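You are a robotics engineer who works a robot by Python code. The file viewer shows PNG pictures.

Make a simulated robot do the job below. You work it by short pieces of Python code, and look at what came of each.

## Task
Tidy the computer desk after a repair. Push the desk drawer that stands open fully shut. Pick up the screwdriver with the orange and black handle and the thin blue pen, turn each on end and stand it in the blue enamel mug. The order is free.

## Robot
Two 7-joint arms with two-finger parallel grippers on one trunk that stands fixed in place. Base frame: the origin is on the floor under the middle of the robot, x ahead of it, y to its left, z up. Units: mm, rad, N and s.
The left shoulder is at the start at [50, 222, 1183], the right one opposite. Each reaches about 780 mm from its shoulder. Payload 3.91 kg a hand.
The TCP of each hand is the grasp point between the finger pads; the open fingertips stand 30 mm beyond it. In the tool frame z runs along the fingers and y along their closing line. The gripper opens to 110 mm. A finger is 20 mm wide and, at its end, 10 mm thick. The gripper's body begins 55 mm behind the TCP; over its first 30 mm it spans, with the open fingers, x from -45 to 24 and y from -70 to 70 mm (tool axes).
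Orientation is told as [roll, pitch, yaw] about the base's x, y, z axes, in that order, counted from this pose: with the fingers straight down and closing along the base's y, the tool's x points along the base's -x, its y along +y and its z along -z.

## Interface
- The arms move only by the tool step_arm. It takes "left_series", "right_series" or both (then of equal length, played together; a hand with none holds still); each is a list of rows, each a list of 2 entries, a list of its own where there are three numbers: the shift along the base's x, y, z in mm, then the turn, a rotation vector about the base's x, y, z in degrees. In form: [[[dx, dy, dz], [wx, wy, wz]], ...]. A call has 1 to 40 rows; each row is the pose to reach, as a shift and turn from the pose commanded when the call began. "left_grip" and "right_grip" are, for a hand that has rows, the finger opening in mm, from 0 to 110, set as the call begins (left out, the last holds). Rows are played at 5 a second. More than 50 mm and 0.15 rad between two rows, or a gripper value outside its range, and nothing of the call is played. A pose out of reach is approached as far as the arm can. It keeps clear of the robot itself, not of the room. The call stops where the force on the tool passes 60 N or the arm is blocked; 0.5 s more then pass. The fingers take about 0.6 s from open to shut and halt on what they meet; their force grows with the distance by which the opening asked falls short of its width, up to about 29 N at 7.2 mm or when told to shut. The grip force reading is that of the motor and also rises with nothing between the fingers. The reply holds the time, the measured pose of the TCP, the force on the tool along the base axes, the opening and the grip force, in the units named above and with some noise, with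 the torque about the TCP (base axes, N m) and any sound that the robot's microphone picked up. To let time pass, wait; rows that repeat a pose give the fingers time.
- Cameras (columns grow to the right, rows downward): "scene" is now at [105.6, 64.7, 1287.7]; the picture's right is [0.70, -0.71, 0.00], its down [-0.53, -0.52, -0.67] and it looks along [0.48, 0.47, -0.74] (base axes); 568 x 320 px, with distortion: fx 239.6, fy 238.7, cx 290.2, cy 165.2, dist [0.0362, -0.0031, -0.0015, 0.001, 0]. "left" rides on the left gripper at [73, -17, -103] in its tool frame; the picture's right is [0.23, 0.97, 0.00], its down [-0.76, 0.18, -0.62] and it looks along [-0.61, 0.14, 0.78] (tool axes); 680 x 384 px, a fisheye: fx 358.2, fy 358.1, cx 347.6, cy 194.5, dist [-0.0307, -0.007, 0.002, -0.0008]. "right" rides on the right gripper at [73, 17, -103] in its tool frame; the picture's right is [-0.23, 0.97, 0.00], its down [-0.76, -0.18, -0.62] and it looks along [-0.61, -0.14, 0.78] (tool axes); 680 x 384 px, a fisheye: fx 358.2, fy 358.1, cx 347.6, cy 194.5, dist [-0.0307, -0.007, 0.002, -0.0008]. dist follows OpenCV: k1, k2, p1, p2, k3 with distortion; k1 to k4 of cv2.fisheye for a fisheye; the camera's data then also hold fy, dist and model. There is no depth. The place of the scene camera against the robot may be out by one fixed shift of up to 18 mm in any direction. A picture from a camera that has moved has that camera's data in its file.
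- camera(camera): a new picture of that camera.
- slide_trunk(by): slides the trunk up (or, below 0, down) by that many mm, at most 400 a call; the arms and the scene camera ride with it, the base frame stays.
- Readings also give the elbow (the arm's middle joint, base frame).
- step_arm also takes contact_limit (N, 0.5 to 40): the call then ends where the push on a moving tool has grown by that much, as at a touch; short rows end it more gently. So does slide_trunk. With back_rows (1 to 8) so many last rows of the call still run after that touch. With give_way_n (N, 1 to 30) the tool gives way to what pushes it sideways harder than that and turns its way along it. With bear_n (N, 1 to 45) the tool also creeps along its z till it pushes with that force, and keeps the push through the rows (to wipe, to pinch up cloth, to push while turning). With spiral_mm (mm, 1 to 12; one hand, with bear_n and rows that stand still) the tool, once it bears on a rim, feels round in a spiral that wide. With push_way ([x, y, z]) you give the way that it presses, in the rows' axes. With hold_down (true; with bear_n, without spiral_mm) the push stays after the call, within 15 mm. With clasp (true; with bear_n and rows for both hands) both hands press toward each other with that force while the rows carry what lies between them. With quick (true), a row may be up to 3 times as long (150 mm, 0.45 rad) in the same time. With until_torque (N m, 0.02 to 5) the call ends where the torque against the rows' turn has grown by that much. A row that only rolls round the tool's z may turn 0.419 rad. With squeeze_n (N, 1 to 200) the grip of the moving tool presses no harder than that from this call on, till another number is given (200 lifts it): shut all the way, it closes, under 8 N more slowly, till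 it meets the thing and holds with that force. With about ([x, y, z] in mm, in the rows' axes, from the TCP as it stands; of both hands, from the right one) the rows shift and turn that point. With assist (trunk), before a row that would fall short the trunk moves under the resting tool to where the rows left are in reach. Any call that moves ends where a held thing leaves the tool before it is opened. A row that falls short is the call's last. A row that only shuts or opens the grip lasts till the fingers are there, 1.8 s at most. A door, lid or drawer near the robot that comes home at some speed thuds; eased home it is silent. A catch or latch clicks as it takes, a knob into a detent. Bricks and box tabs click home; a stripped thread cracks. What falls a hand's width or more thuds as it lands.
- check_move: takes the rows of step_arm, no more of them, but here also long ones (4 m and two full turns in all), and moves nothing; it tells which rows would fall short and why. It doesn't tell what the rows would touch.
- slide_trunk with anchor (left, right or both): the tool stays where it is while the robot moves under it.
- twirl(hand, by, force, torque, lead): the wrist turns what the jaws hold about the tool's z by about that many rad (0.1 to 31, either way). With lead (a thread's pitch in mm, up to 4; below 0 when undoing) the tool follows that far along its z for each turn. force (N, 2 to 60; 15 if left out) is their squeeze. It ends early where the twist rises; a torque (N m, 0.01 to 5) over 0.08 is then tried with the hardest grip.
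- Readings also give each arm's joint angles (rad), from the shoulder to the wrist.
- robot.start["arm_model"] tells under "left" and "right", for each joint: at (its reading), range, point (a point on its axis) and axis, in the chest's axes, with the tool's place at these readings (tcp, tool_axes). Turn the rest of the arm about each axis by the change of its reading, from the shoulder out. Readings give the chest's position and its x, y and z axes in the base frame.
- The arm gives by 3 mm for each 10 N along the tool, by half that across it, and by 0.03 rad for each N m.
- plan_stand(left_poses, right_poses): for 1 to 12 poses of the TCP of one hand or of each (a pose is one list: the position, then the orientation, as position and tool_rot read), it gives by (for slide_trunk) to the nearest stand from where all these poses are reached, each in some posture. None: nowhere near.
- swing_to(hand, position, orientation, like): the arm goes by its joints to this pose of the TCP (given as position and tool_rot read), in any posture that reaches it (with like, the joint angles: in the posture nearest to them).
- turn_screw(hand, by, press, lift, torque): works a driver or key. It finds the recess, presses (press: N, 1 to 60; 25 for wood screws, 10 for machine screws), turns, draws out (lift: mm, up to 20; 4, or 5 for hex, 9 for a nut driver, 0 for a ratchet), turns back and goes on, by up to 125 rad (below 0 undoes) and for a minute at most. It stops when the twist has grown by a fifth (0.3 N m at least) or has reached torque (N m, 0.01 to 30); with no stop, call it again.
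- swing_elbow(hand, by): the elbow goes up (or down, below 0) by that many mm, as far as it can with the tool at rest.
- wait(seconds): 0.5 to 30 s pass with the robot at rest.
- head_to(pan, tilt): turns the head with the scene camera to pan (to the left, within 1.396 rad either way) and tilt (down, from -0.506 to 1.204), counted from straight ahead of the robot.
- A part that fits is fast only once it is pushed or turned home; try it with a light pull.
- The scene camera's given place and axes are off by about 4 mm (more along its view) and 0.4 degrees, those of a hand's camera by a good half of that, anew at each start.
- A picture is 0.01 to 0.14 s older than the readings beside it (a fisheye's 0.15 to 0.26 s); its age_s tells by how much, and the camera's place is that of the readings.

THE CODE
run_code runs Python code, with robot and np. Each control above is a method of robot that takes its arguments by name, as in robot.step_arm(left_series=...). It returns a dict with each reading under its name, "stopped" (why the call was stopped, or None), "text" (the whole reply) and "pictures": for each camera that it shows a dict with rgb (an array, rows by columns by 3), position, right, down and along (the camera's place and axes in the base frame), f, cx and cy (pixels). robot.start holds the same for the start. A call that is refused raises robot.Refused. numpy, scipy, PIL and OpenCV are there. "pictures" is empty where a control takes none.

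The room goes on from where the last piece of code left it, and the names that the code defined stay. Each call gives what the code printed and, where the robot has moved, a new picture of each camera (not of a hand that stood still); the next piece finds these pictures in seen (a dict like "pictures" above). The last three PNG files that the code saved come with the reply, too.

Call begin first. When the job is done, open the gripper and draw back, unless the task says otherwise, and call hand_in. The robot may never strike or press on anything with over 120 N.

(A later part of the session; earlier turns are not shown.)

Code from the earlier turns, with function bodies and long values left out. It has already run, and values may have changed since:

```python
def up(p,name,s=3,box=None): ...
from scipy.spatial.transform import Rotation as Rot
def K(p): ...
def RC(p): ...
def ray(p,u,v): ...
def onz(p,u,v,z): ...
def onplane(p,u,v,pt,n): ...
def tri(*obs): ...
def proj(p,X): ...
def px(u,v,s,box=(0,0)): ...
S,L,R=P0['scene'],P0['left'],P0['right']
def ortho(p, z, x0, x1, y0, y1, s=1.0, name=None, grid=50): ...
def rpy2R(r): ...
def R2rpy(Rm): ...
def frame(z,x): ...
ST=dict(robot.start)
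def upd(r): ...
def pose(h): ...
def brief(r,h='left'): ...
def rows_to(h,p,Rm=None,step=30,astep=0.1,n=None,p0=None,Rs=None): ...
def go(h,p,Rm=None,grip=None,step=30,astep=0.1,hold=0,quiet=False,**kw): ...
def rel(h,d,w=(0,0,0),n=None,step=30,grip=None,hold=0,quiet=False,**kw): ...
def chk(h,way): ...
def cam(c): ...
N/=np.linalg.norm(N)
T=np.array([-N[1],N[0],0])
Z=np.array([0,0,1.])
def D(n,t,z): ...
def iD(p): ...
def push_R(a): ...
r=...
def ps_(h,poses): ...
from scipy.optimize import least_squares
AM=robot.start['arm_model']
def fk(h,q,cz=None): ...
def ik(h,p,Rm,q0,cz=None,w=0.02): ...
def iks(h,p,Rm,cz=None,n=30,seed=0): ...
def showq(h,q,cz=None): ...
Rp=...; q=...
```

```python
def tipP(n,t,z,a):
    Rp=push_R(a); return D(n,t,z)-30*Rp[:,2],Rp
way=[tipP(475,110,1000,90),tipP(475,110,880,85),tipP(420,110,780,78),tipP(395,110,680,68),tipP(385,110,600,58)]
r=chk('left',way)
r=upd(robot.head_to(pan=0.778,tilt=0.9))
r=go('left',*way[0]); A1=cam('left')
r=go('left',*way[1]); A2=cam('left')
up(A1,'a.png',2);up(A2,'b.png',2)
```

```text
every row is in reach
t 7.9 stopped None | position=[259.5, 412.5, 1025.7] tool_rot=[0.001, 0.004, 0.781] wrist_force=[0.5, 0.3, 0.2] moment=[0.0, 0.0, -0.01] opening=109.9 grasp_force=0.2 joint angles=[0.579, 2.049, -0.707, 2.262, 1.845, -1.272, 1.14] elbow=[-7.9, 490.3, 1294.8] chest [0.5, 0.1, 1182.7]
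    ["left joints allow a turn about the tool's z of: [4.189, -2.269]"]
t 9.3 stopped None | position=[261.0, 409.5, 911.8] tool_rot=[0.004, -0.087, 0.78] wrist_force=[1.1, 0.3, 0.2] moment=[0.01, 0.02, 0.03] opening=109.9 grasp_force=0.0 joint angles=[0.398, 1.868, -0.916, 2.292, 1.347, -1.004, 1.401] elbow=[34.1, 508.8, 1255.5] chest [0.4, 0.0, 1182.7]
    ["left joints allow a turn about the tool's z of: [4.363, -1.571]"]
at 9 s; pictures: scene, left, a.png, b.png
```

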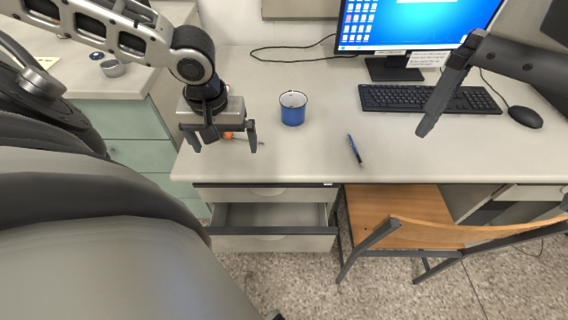

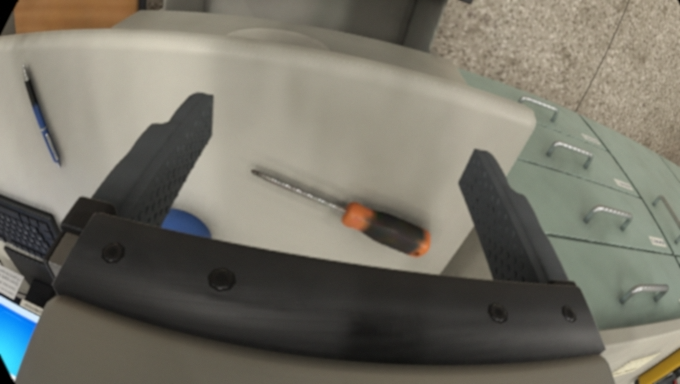

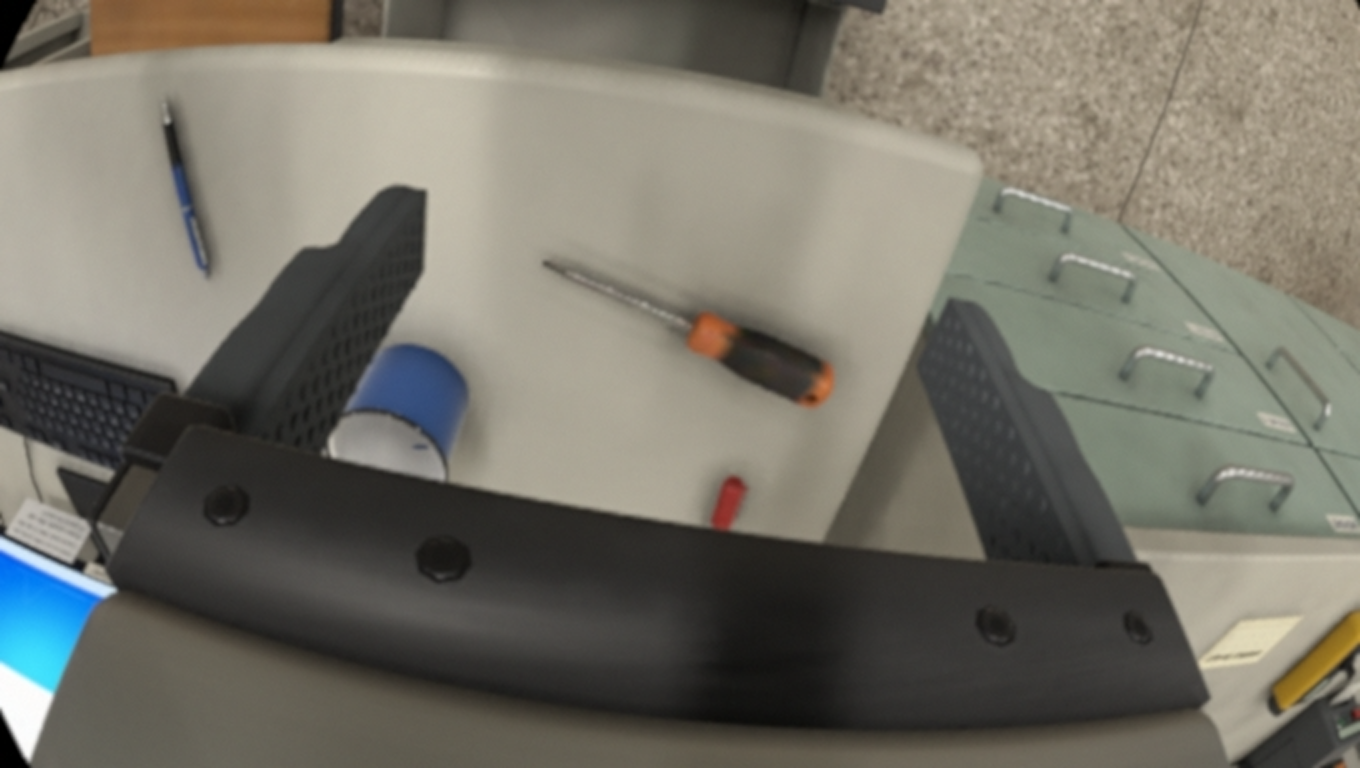

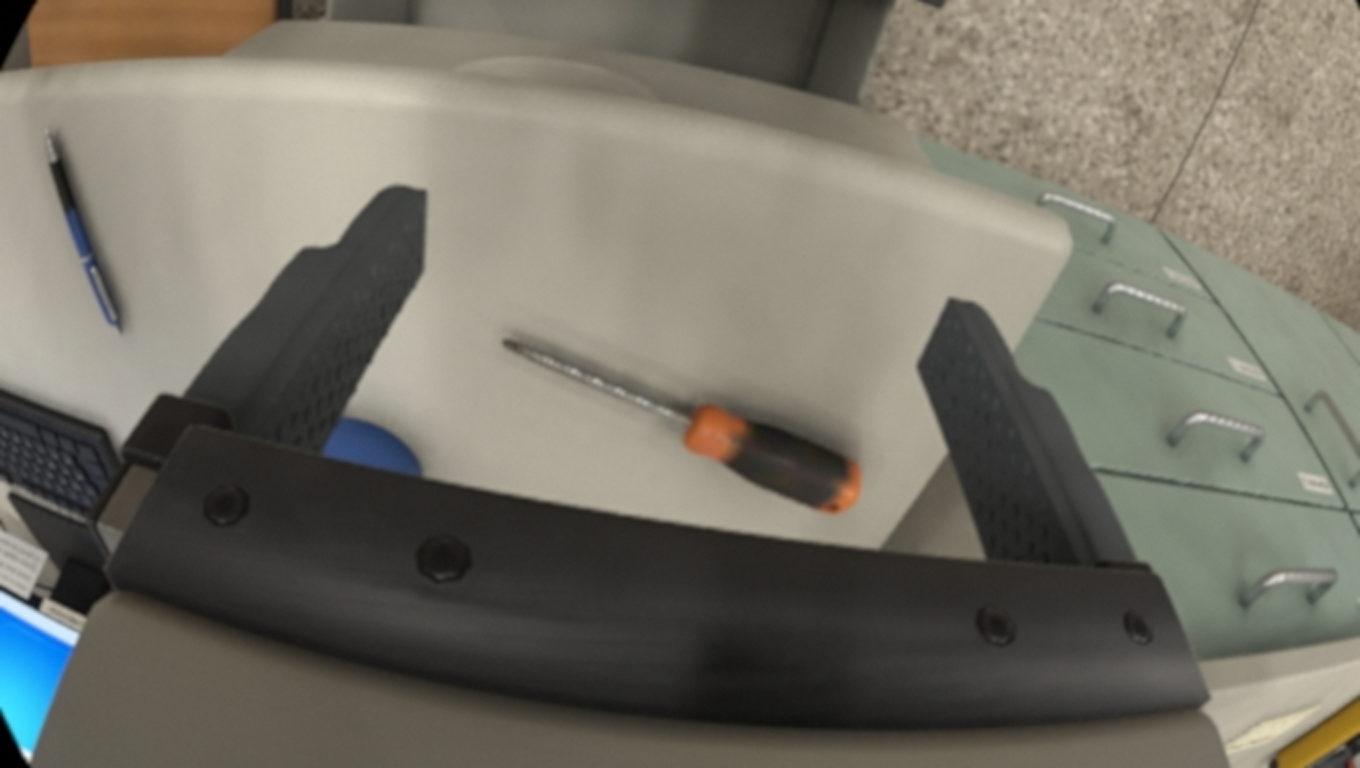

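```python
print('sd tip',tri((A1,*px(543,262,2)),(A2,*px(503,342,2)),(L,*px(741,204,2)),(R,*px(1237,59,2))))
print('sd neck',tri((A1,*px(693,327,2)),(A2,*px(690,421,2)),(L,*px(877,176,2)),(R,*px(1306,12,2))))
print('sd butt',tri((A1,*px(832,391,2)),(A2,*px(858,493,2)),(L,*px(1009,156,2))))
print('pen end',tri((A1,*px(208,277,2)),(A2,*px(121,333,2)),(L,*px(512,390,2))))
print('pen tip',tri((A1,*px(166,100,2)),(A2,*px(48,130,2)),(S,*px(1087,561,3))))
x,e=tri((A1,*px(980,160,2)),(A2,*px(1070,232,2)),(S,*px(510,592,3)));print('desk corner',x,e,iD(x))
x,e=tri((A1,*px(882,12,2)),(A2,*px(942,5,2)),(S,*px(590,743,3)));print('drawer BL',x,e,iD(x))
r=go('left',*tipP(410,110,790,78)); A3=cam('left')
r=go('left',*tipP(385,110,700,68)); A4=cam('left')
up(A3,'a.png',2);up(A4,'b.png',2)
```

```text
sd tip (array([404. , 465.2, 757.1]), array([3.5, 2.9, 0.8, 1.6]))
sd neck (array([354.8, 552.9, 760.2]), array([4.8, 3.5, 1.3, 0.4]))
sd butt (array([302.7, 639.6, 769.6]), array([6.4, 2.2, 4.2]))
pen end (array([608.8, 321.2, 764.2]), array([7.7, 3.7, 4.4]))
pen tip (array([538.7, 209.9, 753.1]), array([7.3, 6.1, 2.4]))
desk corner [148.2 547.9 753.8] [3.1 5.3 6.8] [490.2 286.1 753.8]
drawer BL [131.9 489.6 563. ] [3.4 4.7 6.6] [437.7 256.1 563. ]
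t 10.5 stopped None | position=[211.3, 360.8, 821.7] tool_rot=[-0.003, -0.214, 0.776] wrist_force=[0.4, -0.4, 0.6] moment=[-0.01, 0.01, 0.0] opening=109.9 grasp_force=0.2 joint angles=[0.23, 1.642, -1.169, 2.41, 0.569, -1.004, 1.96] elbow=[61.3, 520.5, 1184.4] chest [0.5, 0.0, 1182.7]
    ["left joints allow a turn about the tool's z of: [4.887, -1.047]"]
t 11.6 stopped None | position=[185.4, 342.4, 727.9] tool_rot=[-0.002, -0.379, 0.776] wrist_force=[0.2, 0.0, 0.6] moment=[0.0, -0.04, 0.01] opening=109.9 grasp_force=0.0 joint angles=[0.058, 1.306, -1.306, 2.206, 0.016, -1.155, 2.227] elbow=[61.3, 504.7, 1087.4] chest [0.5, 0.1, 1182.7]
    ["left joints allow a turn about the tool's z of: [5.585, -0.873]"]
at 12 s; pictures: scene, left, a.png, b.png
```

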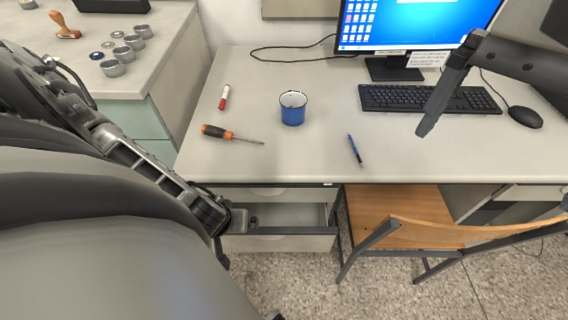

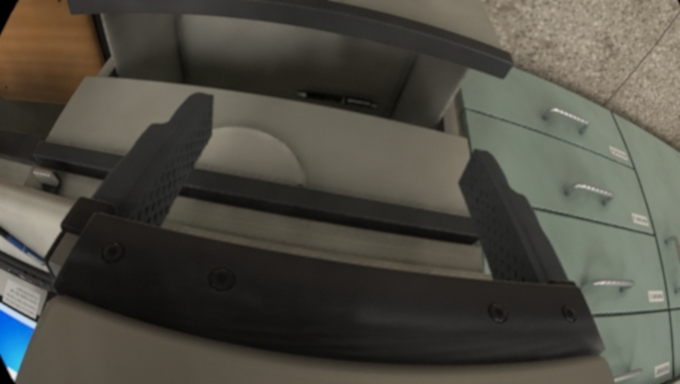

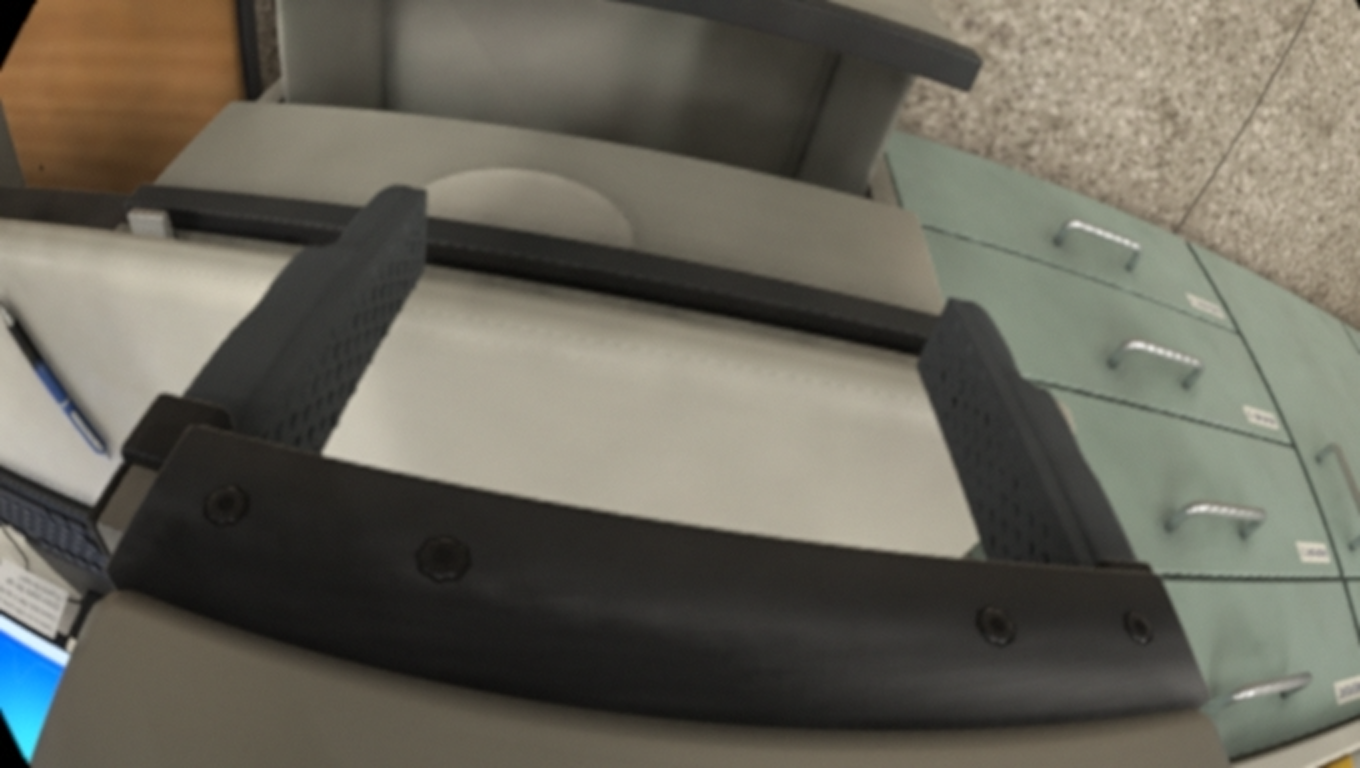

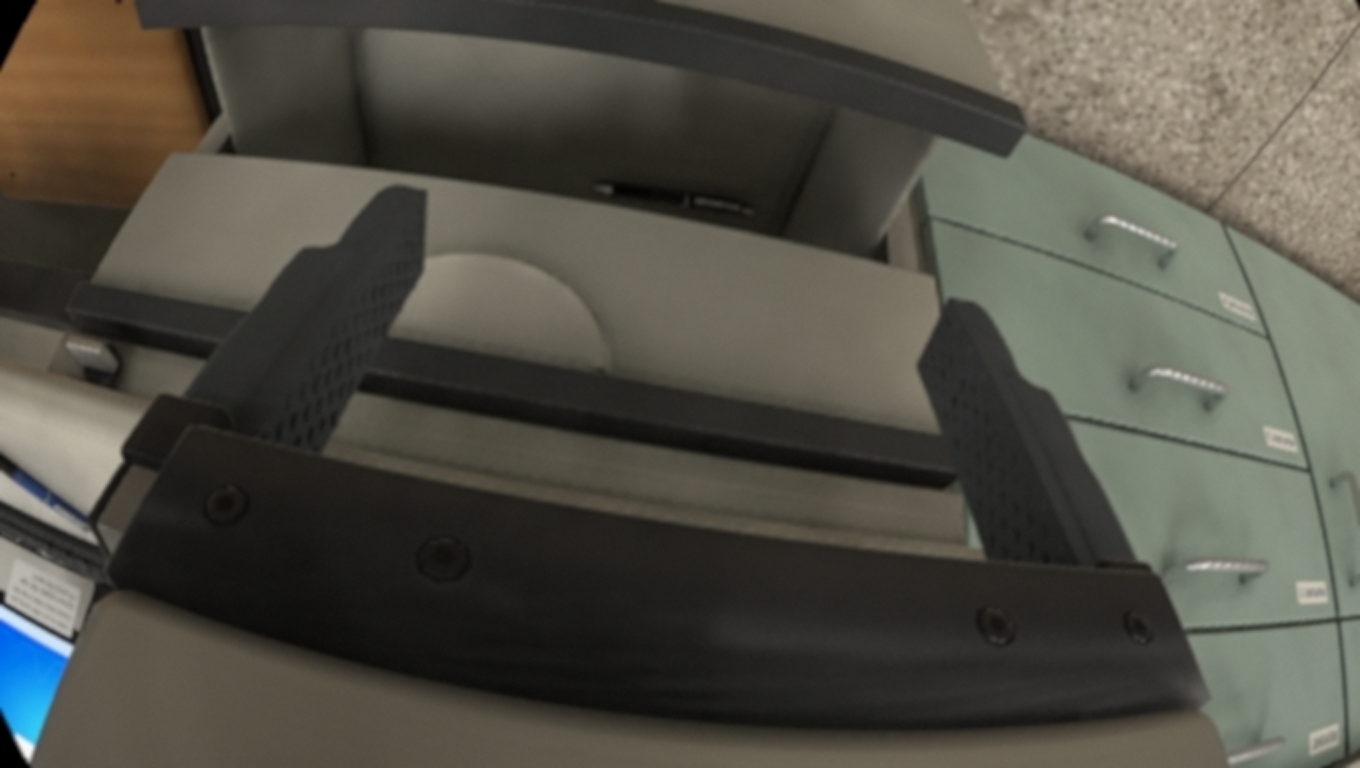

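```python
def trp(nm,*o):
    x,e=tri(*o); print(nm,x,e,'ntz',iD(x)); return x
trp('drawer top back L',(A3,*px(968,90,2)),(A4,*px(1008,156,2)),(A2,*px(942,5,2)),(A1,*px(882,12,2)),(S,*px(590,743,3)))
trp('drawer top front L',(A3,*px(982,63,2)),(A4,*px(1026,128,2)),(S,*px(586,762,3)))
trp('drawer top back R',(A4,*px(141,28,2)),(S,*px(1012,742,3)))
trp('top drawer bottom L',(A3,*px(912,210,2)),(A4,*px(932,277,2)),(S,*px(610,664,3)))
trp('top drawer bottom R',(A3,*px(231,101,2)),(A4,*px(172,153,2)),(S,*px(1003,664,3)))
r=upd(robot.slide_trunk(by=-100,anchor='left')); brief(r); brief(r,'right')
```

```text
drawer top back L [130.3 496.  543. ] [2.4 3.8 2.8 4.8 8.9] ntz [441.  261.8 543. ]
drawer top front L [114.9 502.8 514.2] [3.6 0.6 3.7] ntz [434.8 277.4 514.2]
drawer top back R [440.1 184.3 544.1] [2.4 2.4] ntz [ 442.8 -177.8  544.1]
top drawer bottom L [196.  579.  527.4] [5.  1.  4.5] ntz [546.  274.7 527.4]
top drawer bottom R [503.4 244.1 553.6] [3.1 3.7 3.3] ntz [ 529.8 -179.6  553.6]
t 13.4 stopped None | position=[186.5, 343.4, 730.5] tool_rot=[-0.002, -0.379, 0.776] wrist_force=[0.3, 0.1, 0.5] moment=[0.02, -0.01, -0.02] opening=109.9 grasp_force=0.0 joint angles=[0.127, 1.513, -1.286, 2.477, 0.129, -1.23, 2.215] elbow=[58.7, 519.8, 1070.0] chest [-0.7, 0.1, 1105.4]
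    ['left hand out of reach, approached as far as the arm can: row 1']
t 13.4 stopped None | position=[339.6, 33.8, 1048.5] tool_rot=[0.0, 0.0, 0.0] wrist_force=[0.0, -0.1, 0.3] moment=[-0.01, 0.0, -0.03] opening=110.0 grasp_force=0.0 joint angles=[2.04, 0.175, -1.613, 1.738, -1.108, 1.538, -1.595] elbow=[316.1, -255.0, 1238.3] chest [-0.7, 0.1, 1105.4]
    ['left hand out of reach, approached as far as the arm can: row 1']
at 13 s; pictures: scene, right
```

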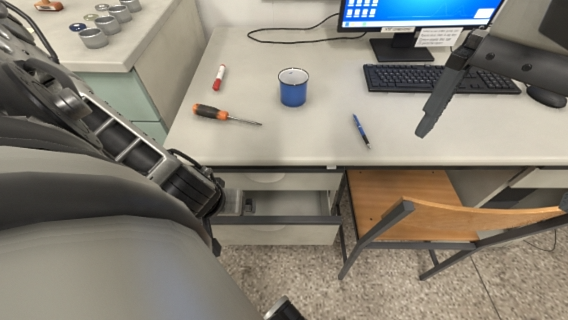

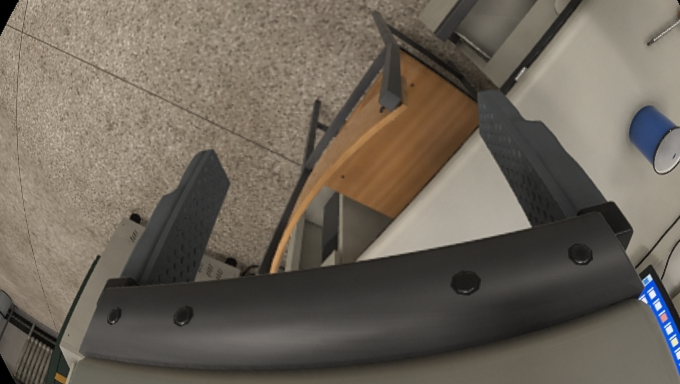

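```python
way=[tipP(385,115,600,58),tipP(385,120,485,50),tipP(450,120,485,48),tipP(545,120,485,45)]
r=chk('left',way)
if r['left hand would fall short'] if 'left hand would fall short' in r else False: pass
else:
    r=go('left',*way[0],hold=2); A5=cam('left')
    r=go('left',*way[1],hold=2,step=20); A6=cam('left')
    up(A5,'a.png',2);up(A6,'b.png',2)
```

```text
every row is in reach
t 14.6 stopped None | position=[182.0, 337.5, 624.1] tool_rot=[-0.001, -0.563, 0.784] wrist_force=[0.2, 0.0, -0.2] mean force=[0.8, -0.35, -0.65] moment=[-0.01, 0.02, -0.01] opening=109.9 grasp_force=0.1 joint angles=[0.005, 1.147, -1.361, 2.087, -0.25, -1.314, 2.339] elbow=[56.8, 485.6, 965.6] chest [-0.6, -0.0, 1105.4]
    ["left joints allow a turn about the tool's z of: [5.76, -2.269]"]
t 16.3 stopped None | position=[174.0, 342.5, 506.6] tool_rot=[0.0, -0.694, 0.776] wrist_force=[-0.2, 1.3, 0.3] mean force=[0.13, 0.25, -0.6] moment=[0.0, 0.04, -0.01] opening=109.9 grasp_force=0.0 joint angles=[-0.031, 0.81, -1.403, 1.51, -0.485, -1.197, 2.508] elbow=[48.1, 422.6, 886.2] chest [1.7, 0.4, 1104.8]
    ["left joints allow a turn about the tool's z of: [6.109, -1.571]"]
at 16 s; pictures: scene, left, a.png, b.png
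```

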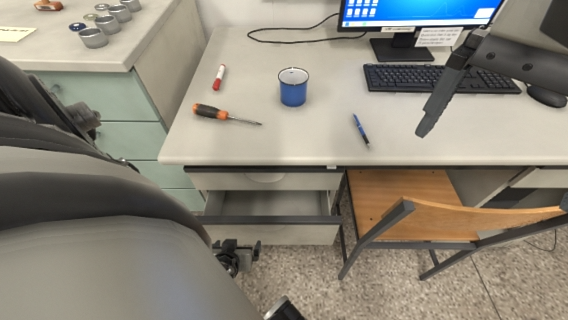

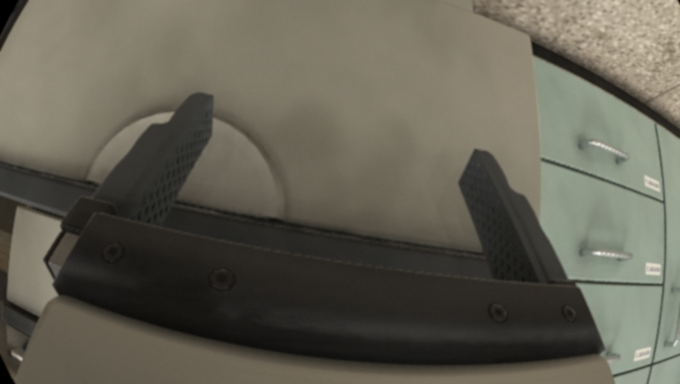

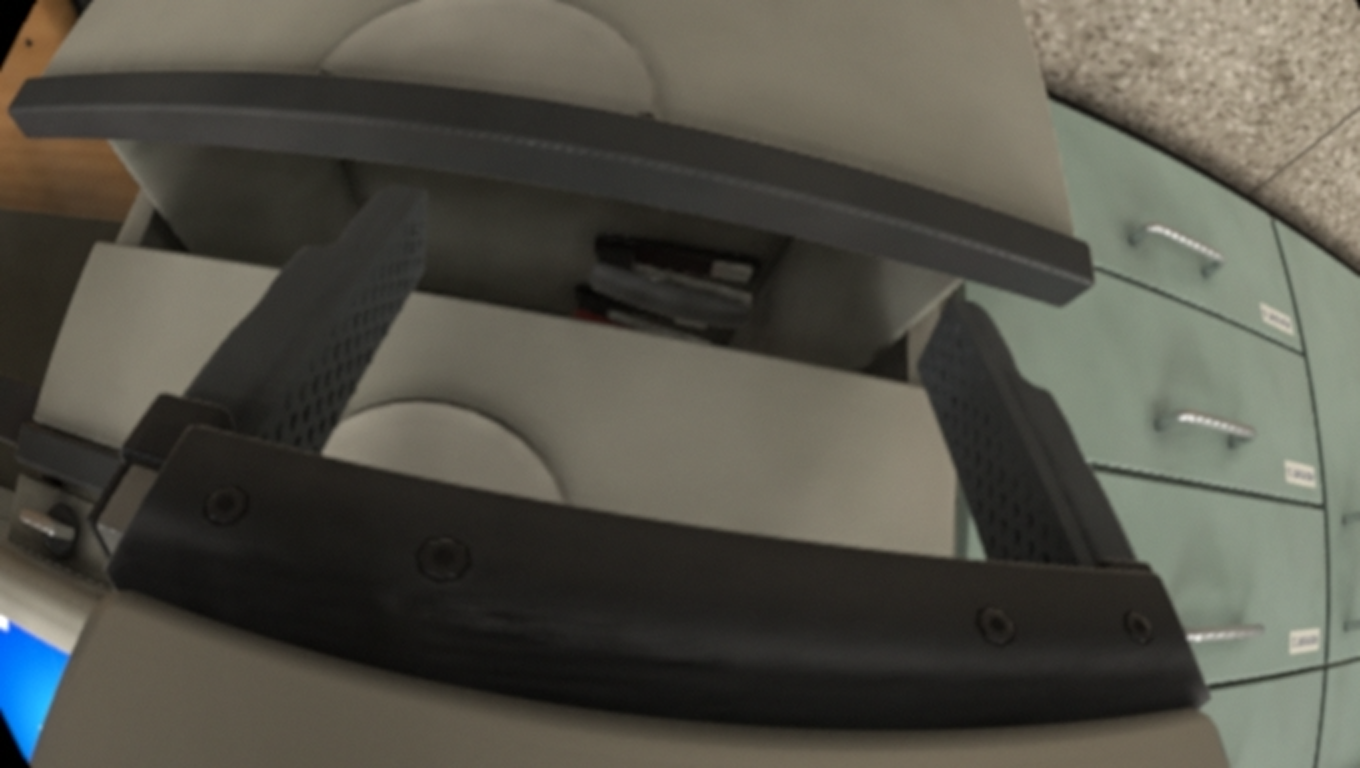

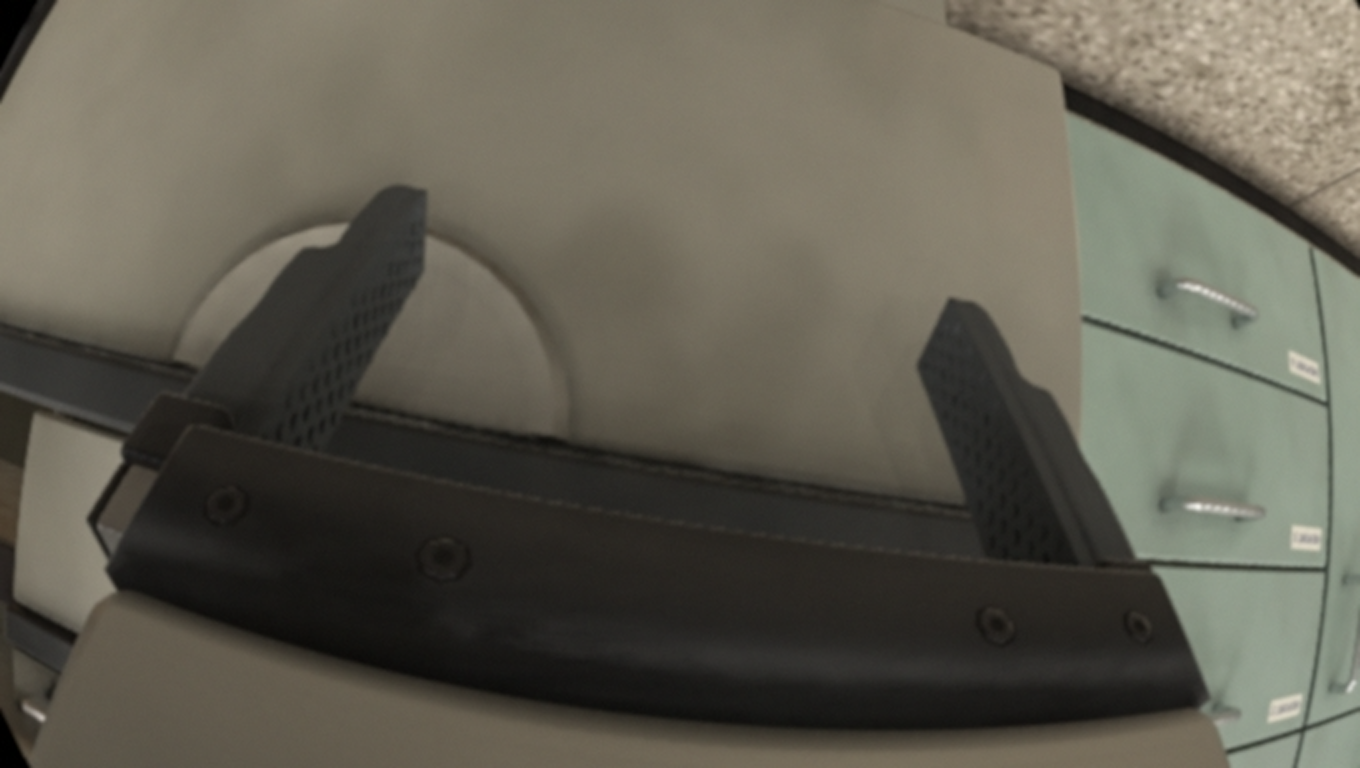

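```python
def tip(h='left'):
    p,Rm=pose(h); return p+30*Rm[:,2]
r=go('left',*tipP(395,122,482,48),grip=0,hold=3)
r=go('left',*tipP(450,122,482,46),step=4,contact_limit=4)
print(iD(tip()))
```

```text
t 17.3 stopped None | position=[181.1, 350.1, 505.3] tool_rot=[-0.001, -0.732, 0.78] wrist_force=[-0.3, 0.6, 0.4] mean force=[-0.3, 0.11, -0.15] moment=[-0.04, -0.01, 0.0] opening=0.2 grasp_force=23.1 joint angles=[-0.026, 0.799, -1.396, 1.47, -0.511, -1.199, 2.522] elbow=[45.9, 423.1, 880.9] chest [1.7, 0.4, 1104.8]
    ["left joints allow a turn about the tool's z of: [6.109, -1.396]"]
t 20.5 stopped None | position=[220.5, 389.7, 503.1] tool_rot=[-0.003, -0.762, 0.78] wrist_force=[-1.5, -2.9, -1.3] moment=[-0.04, 0.02, 0.04] opening=0.2 grasp_force=23.0 joint angles=[0.051, 0.833, -1.395, 1.388, -0.478, -1.098, 2.522] elbow=[65.4, 428.8, 890.8] chest [1.7, 0.4, 1104.6]
    ["left joints allow a turn about the tool's z of: [6.109, -1.745]"]
[451.3 122.6 481.4]
at 21 s; pictures: scene, left
```

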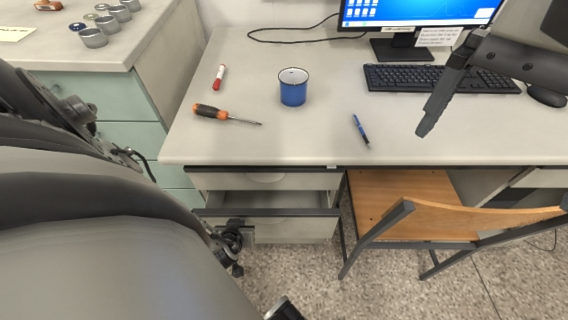

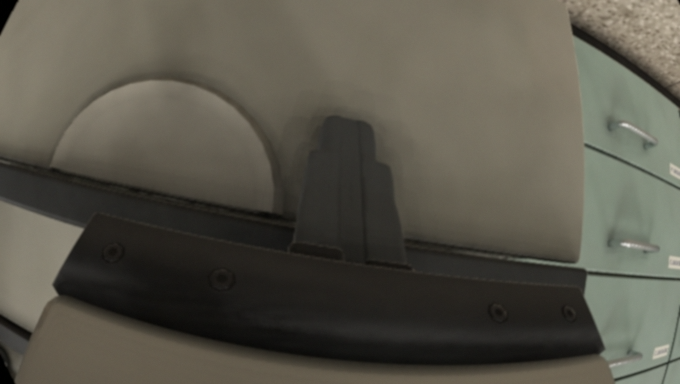

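```python
r=go('left',*tipP(505,122,482,45),step=4,contact_limit=8)
print(iD(tip()))
```

```text
t 23.7 stopped None | position=[259.7, 425.0, 503.6] tool_rot=[0.003, -0.79, 0.777] wrist_force=[-3.4, -1.7, 0.3] moment=[-0.03, 0.04, 0.02] opening=0.2 grasp_force=22.7 joint angles=[0.11, 0.845, -1.356, 1.285, -0.454, -0.988, 2.491] elbow=[77.1, 432.5, 893.6] chest [1.6, 0.4, 1104.6]
    ["left joints allow a turn about the tool's z of: [6.109, -1.92]"]
[504.6 120.4 482.5]
at 24 s; pictures: scene, left
```

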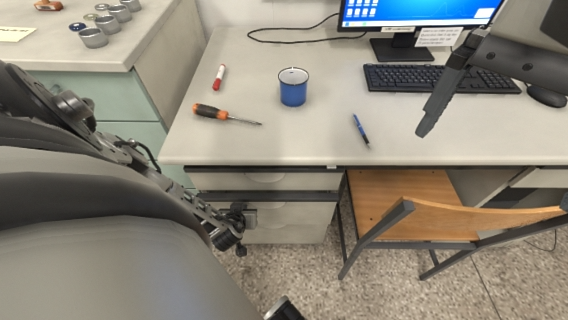

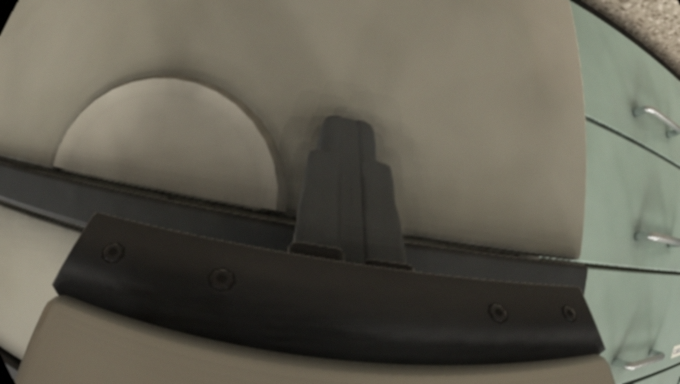

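```python
r=go('left',*tipP(550,122,482,45),step=2,contact_limit=10)
print(iD(tip()))
```

```text
t 27.1 stopped stopped in row 15 (left hand): the force on the tool changed by as much as was asked; the commanded pose now lies on the row's line, as far along as the tool got | position=[273.6, 440.7, 504.4] tool_rot=[0.001, -0.787, 0.773] wrist_force=[-1.1, -1.2, 0.6] moment=[-0.01, 0.01, 0.0] opening=0.2 grasp_force=22.7 joint angles=[0.131, 0.852, -1.337, 1.244, -0.436, -0.927, 2.47] elbow=[81.4, 433.6, 893.8] chest [1.7, 0.4, 1104.6]
    ["left joints allow a turn about the tool's z of: [6.109, -2.269]", 'heard: thud', "stopped in row 15 (left hand): the force on the tool changed by as much as was asked; the commanded pose now lies on the row's line, as far along as the tool got"]
[525.5 121.6 483.2]
at 27 s; pictures: scene, left
```

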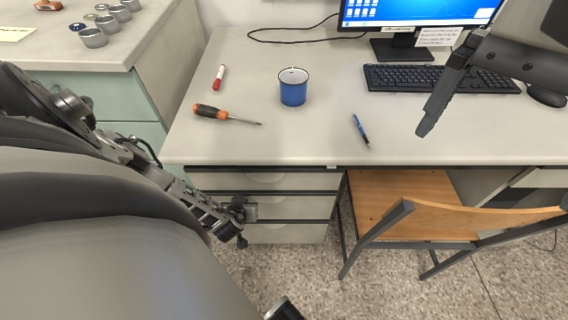

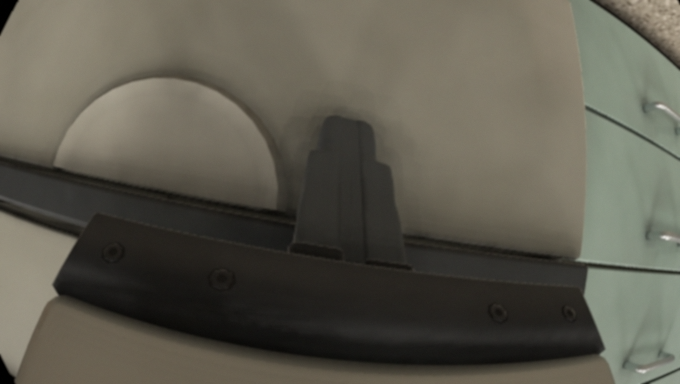

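```python
r=rel('left',N*6,n=12,contact_limit=15); print(iD(tip()))
r=go('left',*tipP(470,122,482,46),step=15)
r=go('left',*tipP(400,120,520,50),grip=110,hold=3); A7=cam('left'); up(A7,'a.png',2)
s=cam('scene'); up(s,'b.png',6,(150,150,380,270))
```

```text
t 30.2 stopped stopped in row 12 (left hand): the force on the tool changed by as much as was asked; the commanded pose now lies on the row's line, as far along as the tool got | position=[273.4, 440.2, 504.0] tool_rot=[0.002, -0.79, 0.773] wrist_force=[-0.4, -2.0, -0.5] moment=[-0.04, -0.02, 0.01] opening=0.2 grasp_force=22.8 joint angles=[0.126, 0.852, -1.332, 1.243, -0.443, -0.927, 2.471] elbow=[80.7, 432.6, 895.0] chest [1.7, 0.4, 1104.6]
    ["left joints allow a turn about the tool's z of: [6.109, -2.269]", "stopped in row 12 (left hand): the force on the tool changed by as much as was asked; the commanded pose now lies on the row's line, as far along as the tool got"]
[525.1 121.5 482.9]
t 31.4 stopped None | position=[234.4, 402.3, 501.2] tool_rot=[0.003, -0.773, 0.781] wrist_force=[-0.5, 0.5, 0.2] moment=[0.03, 0.01, -0.01] opening=0.2 grasp_force=23.1 joint angles=[0.044, 0.831, -1.333, 1.347, -0.475, -1.051, 2.489] elbow=[64.8, 428.8, 887.6] chest [1.7, 0.4, 1104.6]
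    ["left joints allow a turn about the tool's z of: [6.109, -1.745]"]
t 32.7 stopped None | position=[183.0, 350.8, 544.5] tool_rot=[0.009, -0.697, 0.773] wrist_force=[-0.4, -0.3, 0.4] mean force=[-0.47, -0.19, 0.27] moment=[-0.01, -0.02, 0.01] opening=109.9 grasp_force=0.0 joint angles=[-0.035, 0.918, -1.368, 1.684, -0.445, -1.25, 2.442] elbow=[48.7, 445.6, 909.8] chest [1.7, 0.4, 1104.4]
    ["left joints allow a turn about the tool's z of: [5.934, -1.745]"]
at 33 s; pictures: scene, left, a.png, b.png
```

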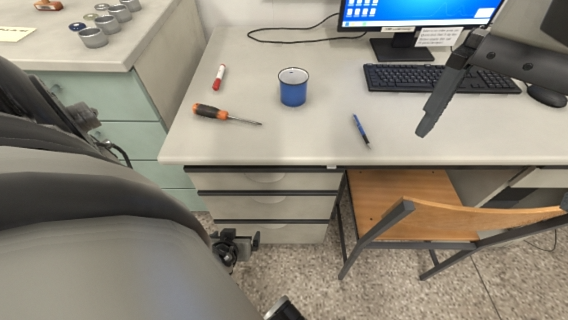

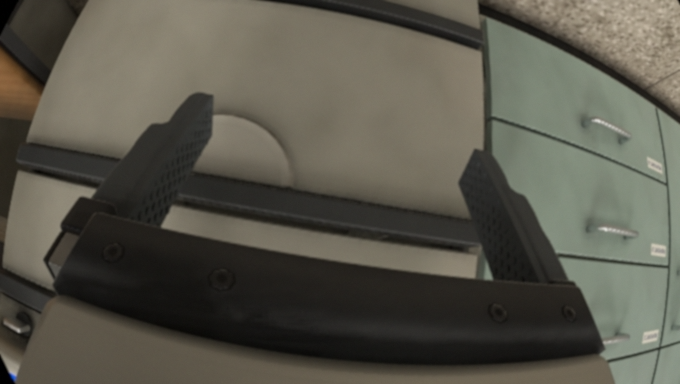

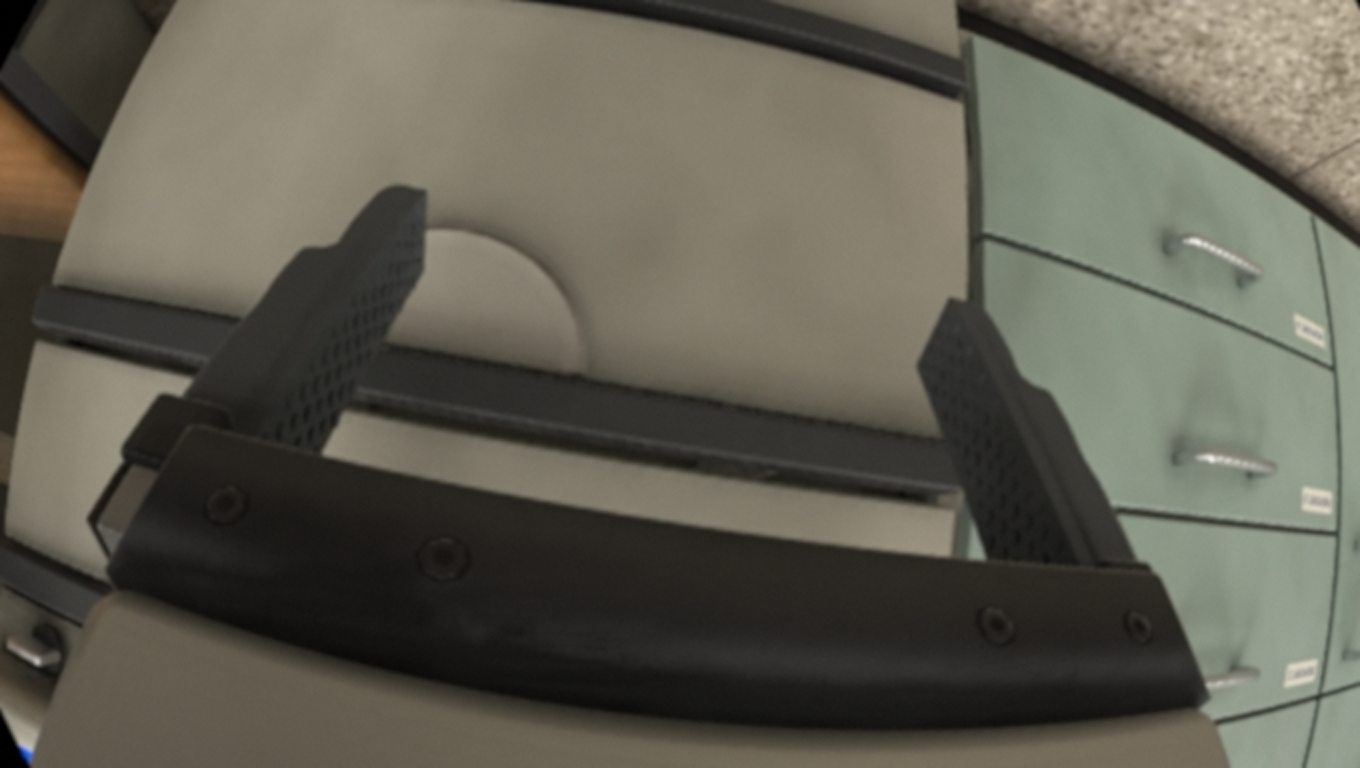

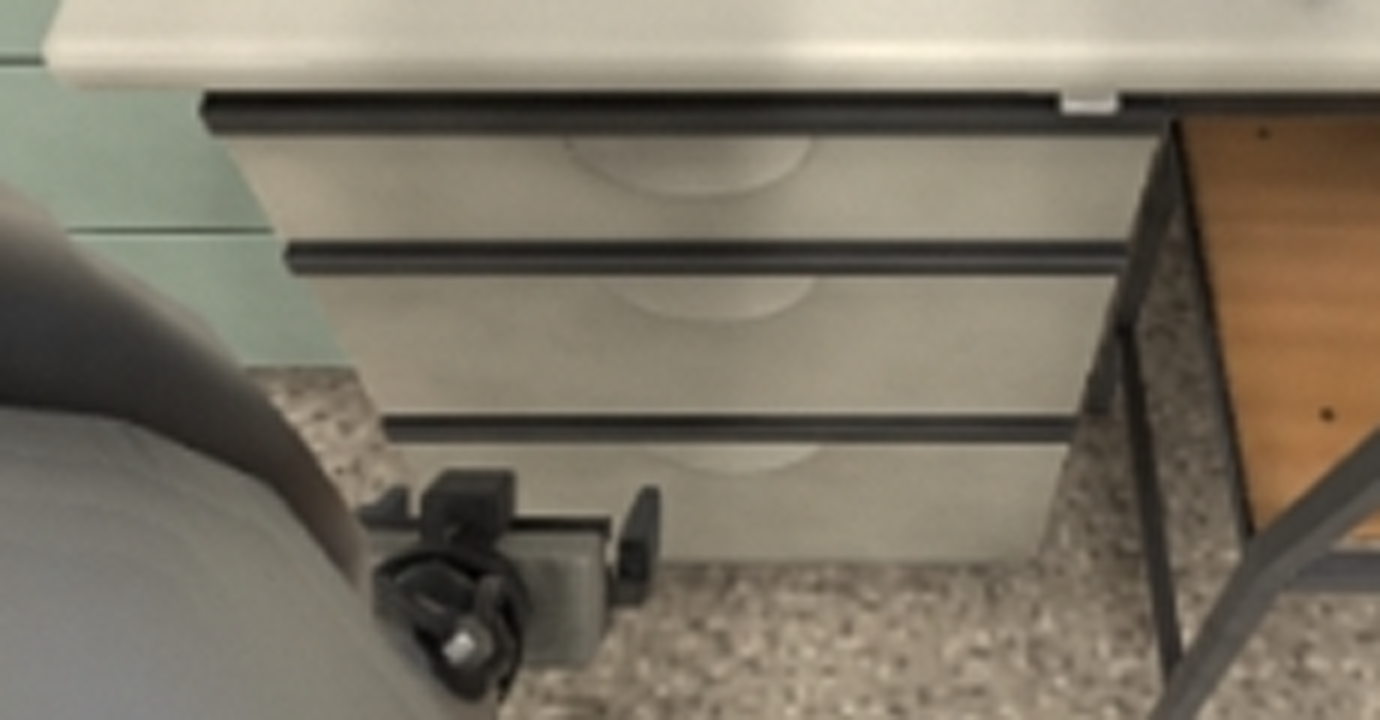

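```python
r=go('left',*tipP(385,115,620,62))
r=upd(robot.slide_trunk(by=78)); brief(r)
r=chk('left',[tipP(405,110,790,78),tipP(470,110,880,85),tipP(520,110,950,90)])
r=go('left',*tipP(405,110,790,78))
r=go('left',*tipP(470,110,880,85))
r=go('left',*tipP(520,110,950,90),hold=2)
```

```text
t 34.0 stopped None | position=[187.9, 342.8, 647.9] tool_rot=[-0.005, -0.484, 0.781] wrist_force=[-0.2, -0.7, -1.2] moment=[-0.03, -0.05, -0.01] opening=109.9 grasp_force=0.0 joint angles=[-0.01, 1.255, -1.278, 2.19, -0.122, -1.248, 2.274] elbow=[54.8, 500.7, 993.2] chest [1.7, 0.4, 1104.4]
    ["left joints allow a turn about the tool's z of: [5.76, -2.269]"]
t 35.5 stopped None | position=[188.1, 342.9, 725.3] tool_rot=[-0.005, -0.486, 0.782] wrist_force=[-0.3, 0.8, -0.9] moment=[0.01, 0.04, 0.02] opening=109.9 grasp_force=0.0 joint angles=[0.024, 1.258, -1.316, 2.194, -0.122, -1.253, 2.285] elbow=[59.1, 499.8, 1074.1] chest [0.7, -0.2, 1181.7]
every row is in reach
t 36.8 stopped None | position=[207.3, 358.8, 820.2] tool_rot=[-0.005, -0.216, 0.775] wrist_force=[0.6, 0.5, -0.2] moment=[-0.01, 0.02, -0.02] opening=109.9 grasp_force=0.0 joint angles=[0.188, 1.651, -1.147, 2.428, 0.545, -1.004, 1.984] elbow=[56.9, 519.3, 1190.4] chest [0.6, -0.2, 1181.7]
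    ["left joints allow a turn about the tool's z of: [6.283, -1.047]"]
t 38.0 stopped None | position=[254.7, 406.8, 911.2] tool_rot=[0.002, -0.085, 0.783] wrist_force=[0.0, 0.6, 0.1] moment=[0.01, -0.03, -0.04] opening=109.9 grasp_force=0.0 joint angles=[0.335, 1.913, -0.878, 2.316, 1.361, -0.958, 1.415] elbow=[32.4, 507.1, 1267.2] chest [0.6, -0.2, 1181.7]
    ["left joints allow a turn about the tool's z of: [4.712, -1.571]"]
t 39.1 stopped None | position=[294.4, 443.9, 977.8] tool_rot=[0.001, 0.005, 0.775] wrist_force=[0.0, -0.5, -0.3] mean force=[0.34, 0.04, 0.42] moment=[0.01, 0.01, -0.01] opening=109.9 grasp_force=0.0 joint angles=[0.428, 1.894, -0.684, 2.08, 1.726, -1.23, 1.084] elbow=[28.5, 511.0, 1263.8] chest [-0.3, 0.5, 1180.4]
    ["left joints allow a turn about the tool's z of: [4.014, -1.92]"]
at 39 s; pictures: scene, right, left
```

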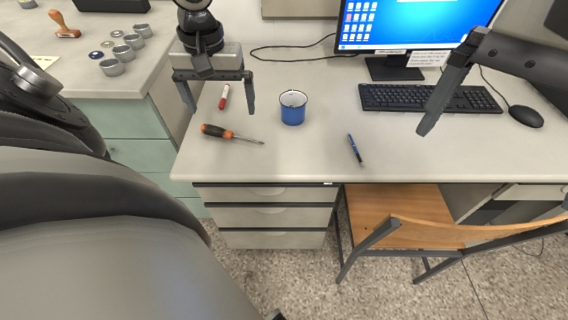

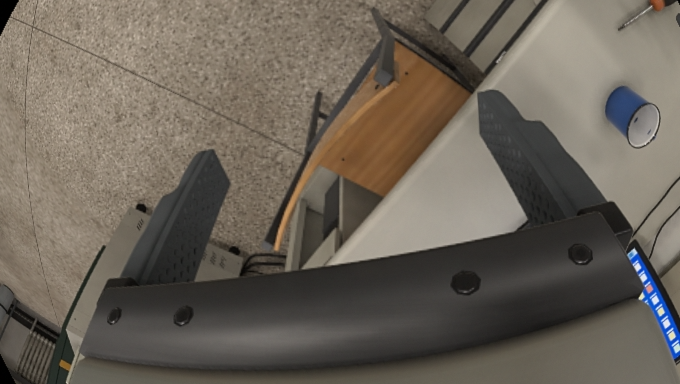

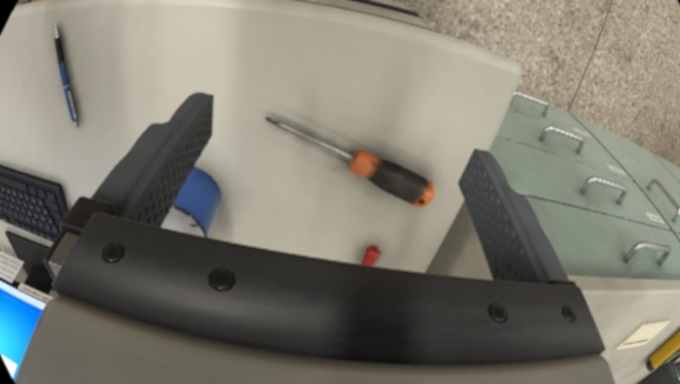

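```python
B0=cam('left')
butt=np.array([302.7,639.6,767]); stip=np.array([404,465.2,756]); neck=np.array([354.8,552.9,761])
u=stip-butt; u[2]=0; u/=np.linalg.norm(u); print(u*100)
MUG=np.array([547.,487.,830.])
def graspR(u,b,sg):
    b=np.radians(b); return frame(-u*np.sin(b)-Z*np.cos(b), sg*(u*np.cos(b)-Z*np.sin(b)))
def placeR(hd,b,sg):
    b=np.radians(b); h=np.array([np.cos(np.radians(hd)),np.sin(np.radians(hd)),0]); return frame(h*np.cos(b)-Z*np.sin(b), sg*(Z*np.cos(b)+h*np.sin(b)))
g=neck+u*18
for sg in(-1,1):
  Rg=graspR(u,20,sg)
  for hd in (10,30,50,70):
    Rp=placeR(hd,20,sg); Rp2=placeR(hd,45,sg)
    way=[(g+Z*180,Rg),(g-22*Rg[:,2],Rg),(g+Z*200,Rg),(np.array([470,480,1000.]),Rp),(MUG+Z*150,Rp),(MUG+Z*45,Rp),(MUG+Z*45,Rp2)]
    print(sg,hd,end=' '); chk('left',way)
```

```text
[ 50.2 -86.5   0. ]
-1 10 every row is in reach
-1 30 every row is in reach
-1 50 every row is in reach
-1 70 every row is in reach
1 10 every row is in reach
1 30 every row is in reach
1 50 every row is in reach
1 70 every row is in reach
at 39 s; pictures: scene
```

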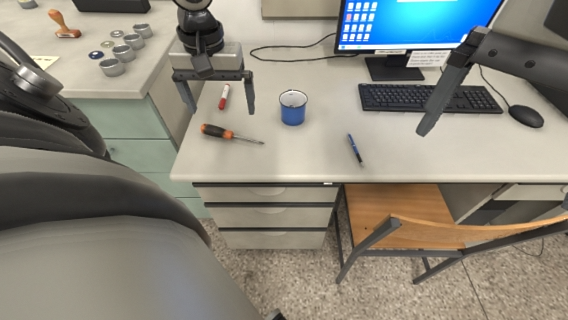

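```python
def shot(h='left'):
    upd(robot.wait(seconds=0.5)); r=robot.camera(camera=h); p=r['pictures'][h]; p['tcp']=pose(h); return p
def yawR(y,b=90): return placeR(y,b,-1)
V=[]
for p,Rm in [((440,440,940),yawR(10)),((490,400,930),yawR(60)),((520,380,940),yawR(115))]:
    go('left',np.array(p,float),Rm); V.append(shot())
for v,nm in zip(V,'abc'): up(v,nm+'.png',2)
```

```text
t 41.0 stopped None | position=[439.7, 439.0, 940.5] tool_rot=[0.0, 0.0, 0.178] wrist_force=[0.0, -0.9, 0.9] moment=[0.02, 0.0, 0.01] opening=109.9 grasp_force=0.1 joint angles=[0.716, 1.091, -0.553, 1.538, 1.201, -1.766, 0.396] elbow=[159.2, 478.2, 1078.0] chest [-0.3, 0.5, 1180.4]
    ["left joints allow a turn about the tool's z of: [3.316, -2.618]"]
t 43.7 stopped None | position=[489.3, 399.6, 931.4] tool_rot=[0.004, 0.003, 1.048] wrist_force=[0.1, 0.2, 0.0] moment=[0.03, 0.03, -0.02] opening=109.9 grasp_force=0.1 joint angles=[0.831, 0.859, -0.565, 1.374, 1.03, -1.836, 1.253] elbow=[210.8, 441.3, 1057.2] chest [0.6, -0.3, 1182.0]
    ["left joints allow a turn about the tool's z of: [4.363, -1.92]"]
t 46.5 stopped None | position=[519.4, 380.9, 940.4] tool_rot=[-0.008, -0.001, 2.009] wrist_force=[-0.3, -1.2, 0.6] moment=[0.0, 0.02, -0.02] opening=109.9 grasp_force=0.1 joint angles=[0.88, 0.691, -0.461, 1.265, 0.845, -1.911, 2.15] elbow=[242.4, 403.2, 1045.2] chest [0.5, -0.2, 1182.0]
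    ["left joints allow a turn about the tool's z of: [5.236, -0.873]"]
at 47 s; pictures: scene, left, a.png, b.png, c.png
```

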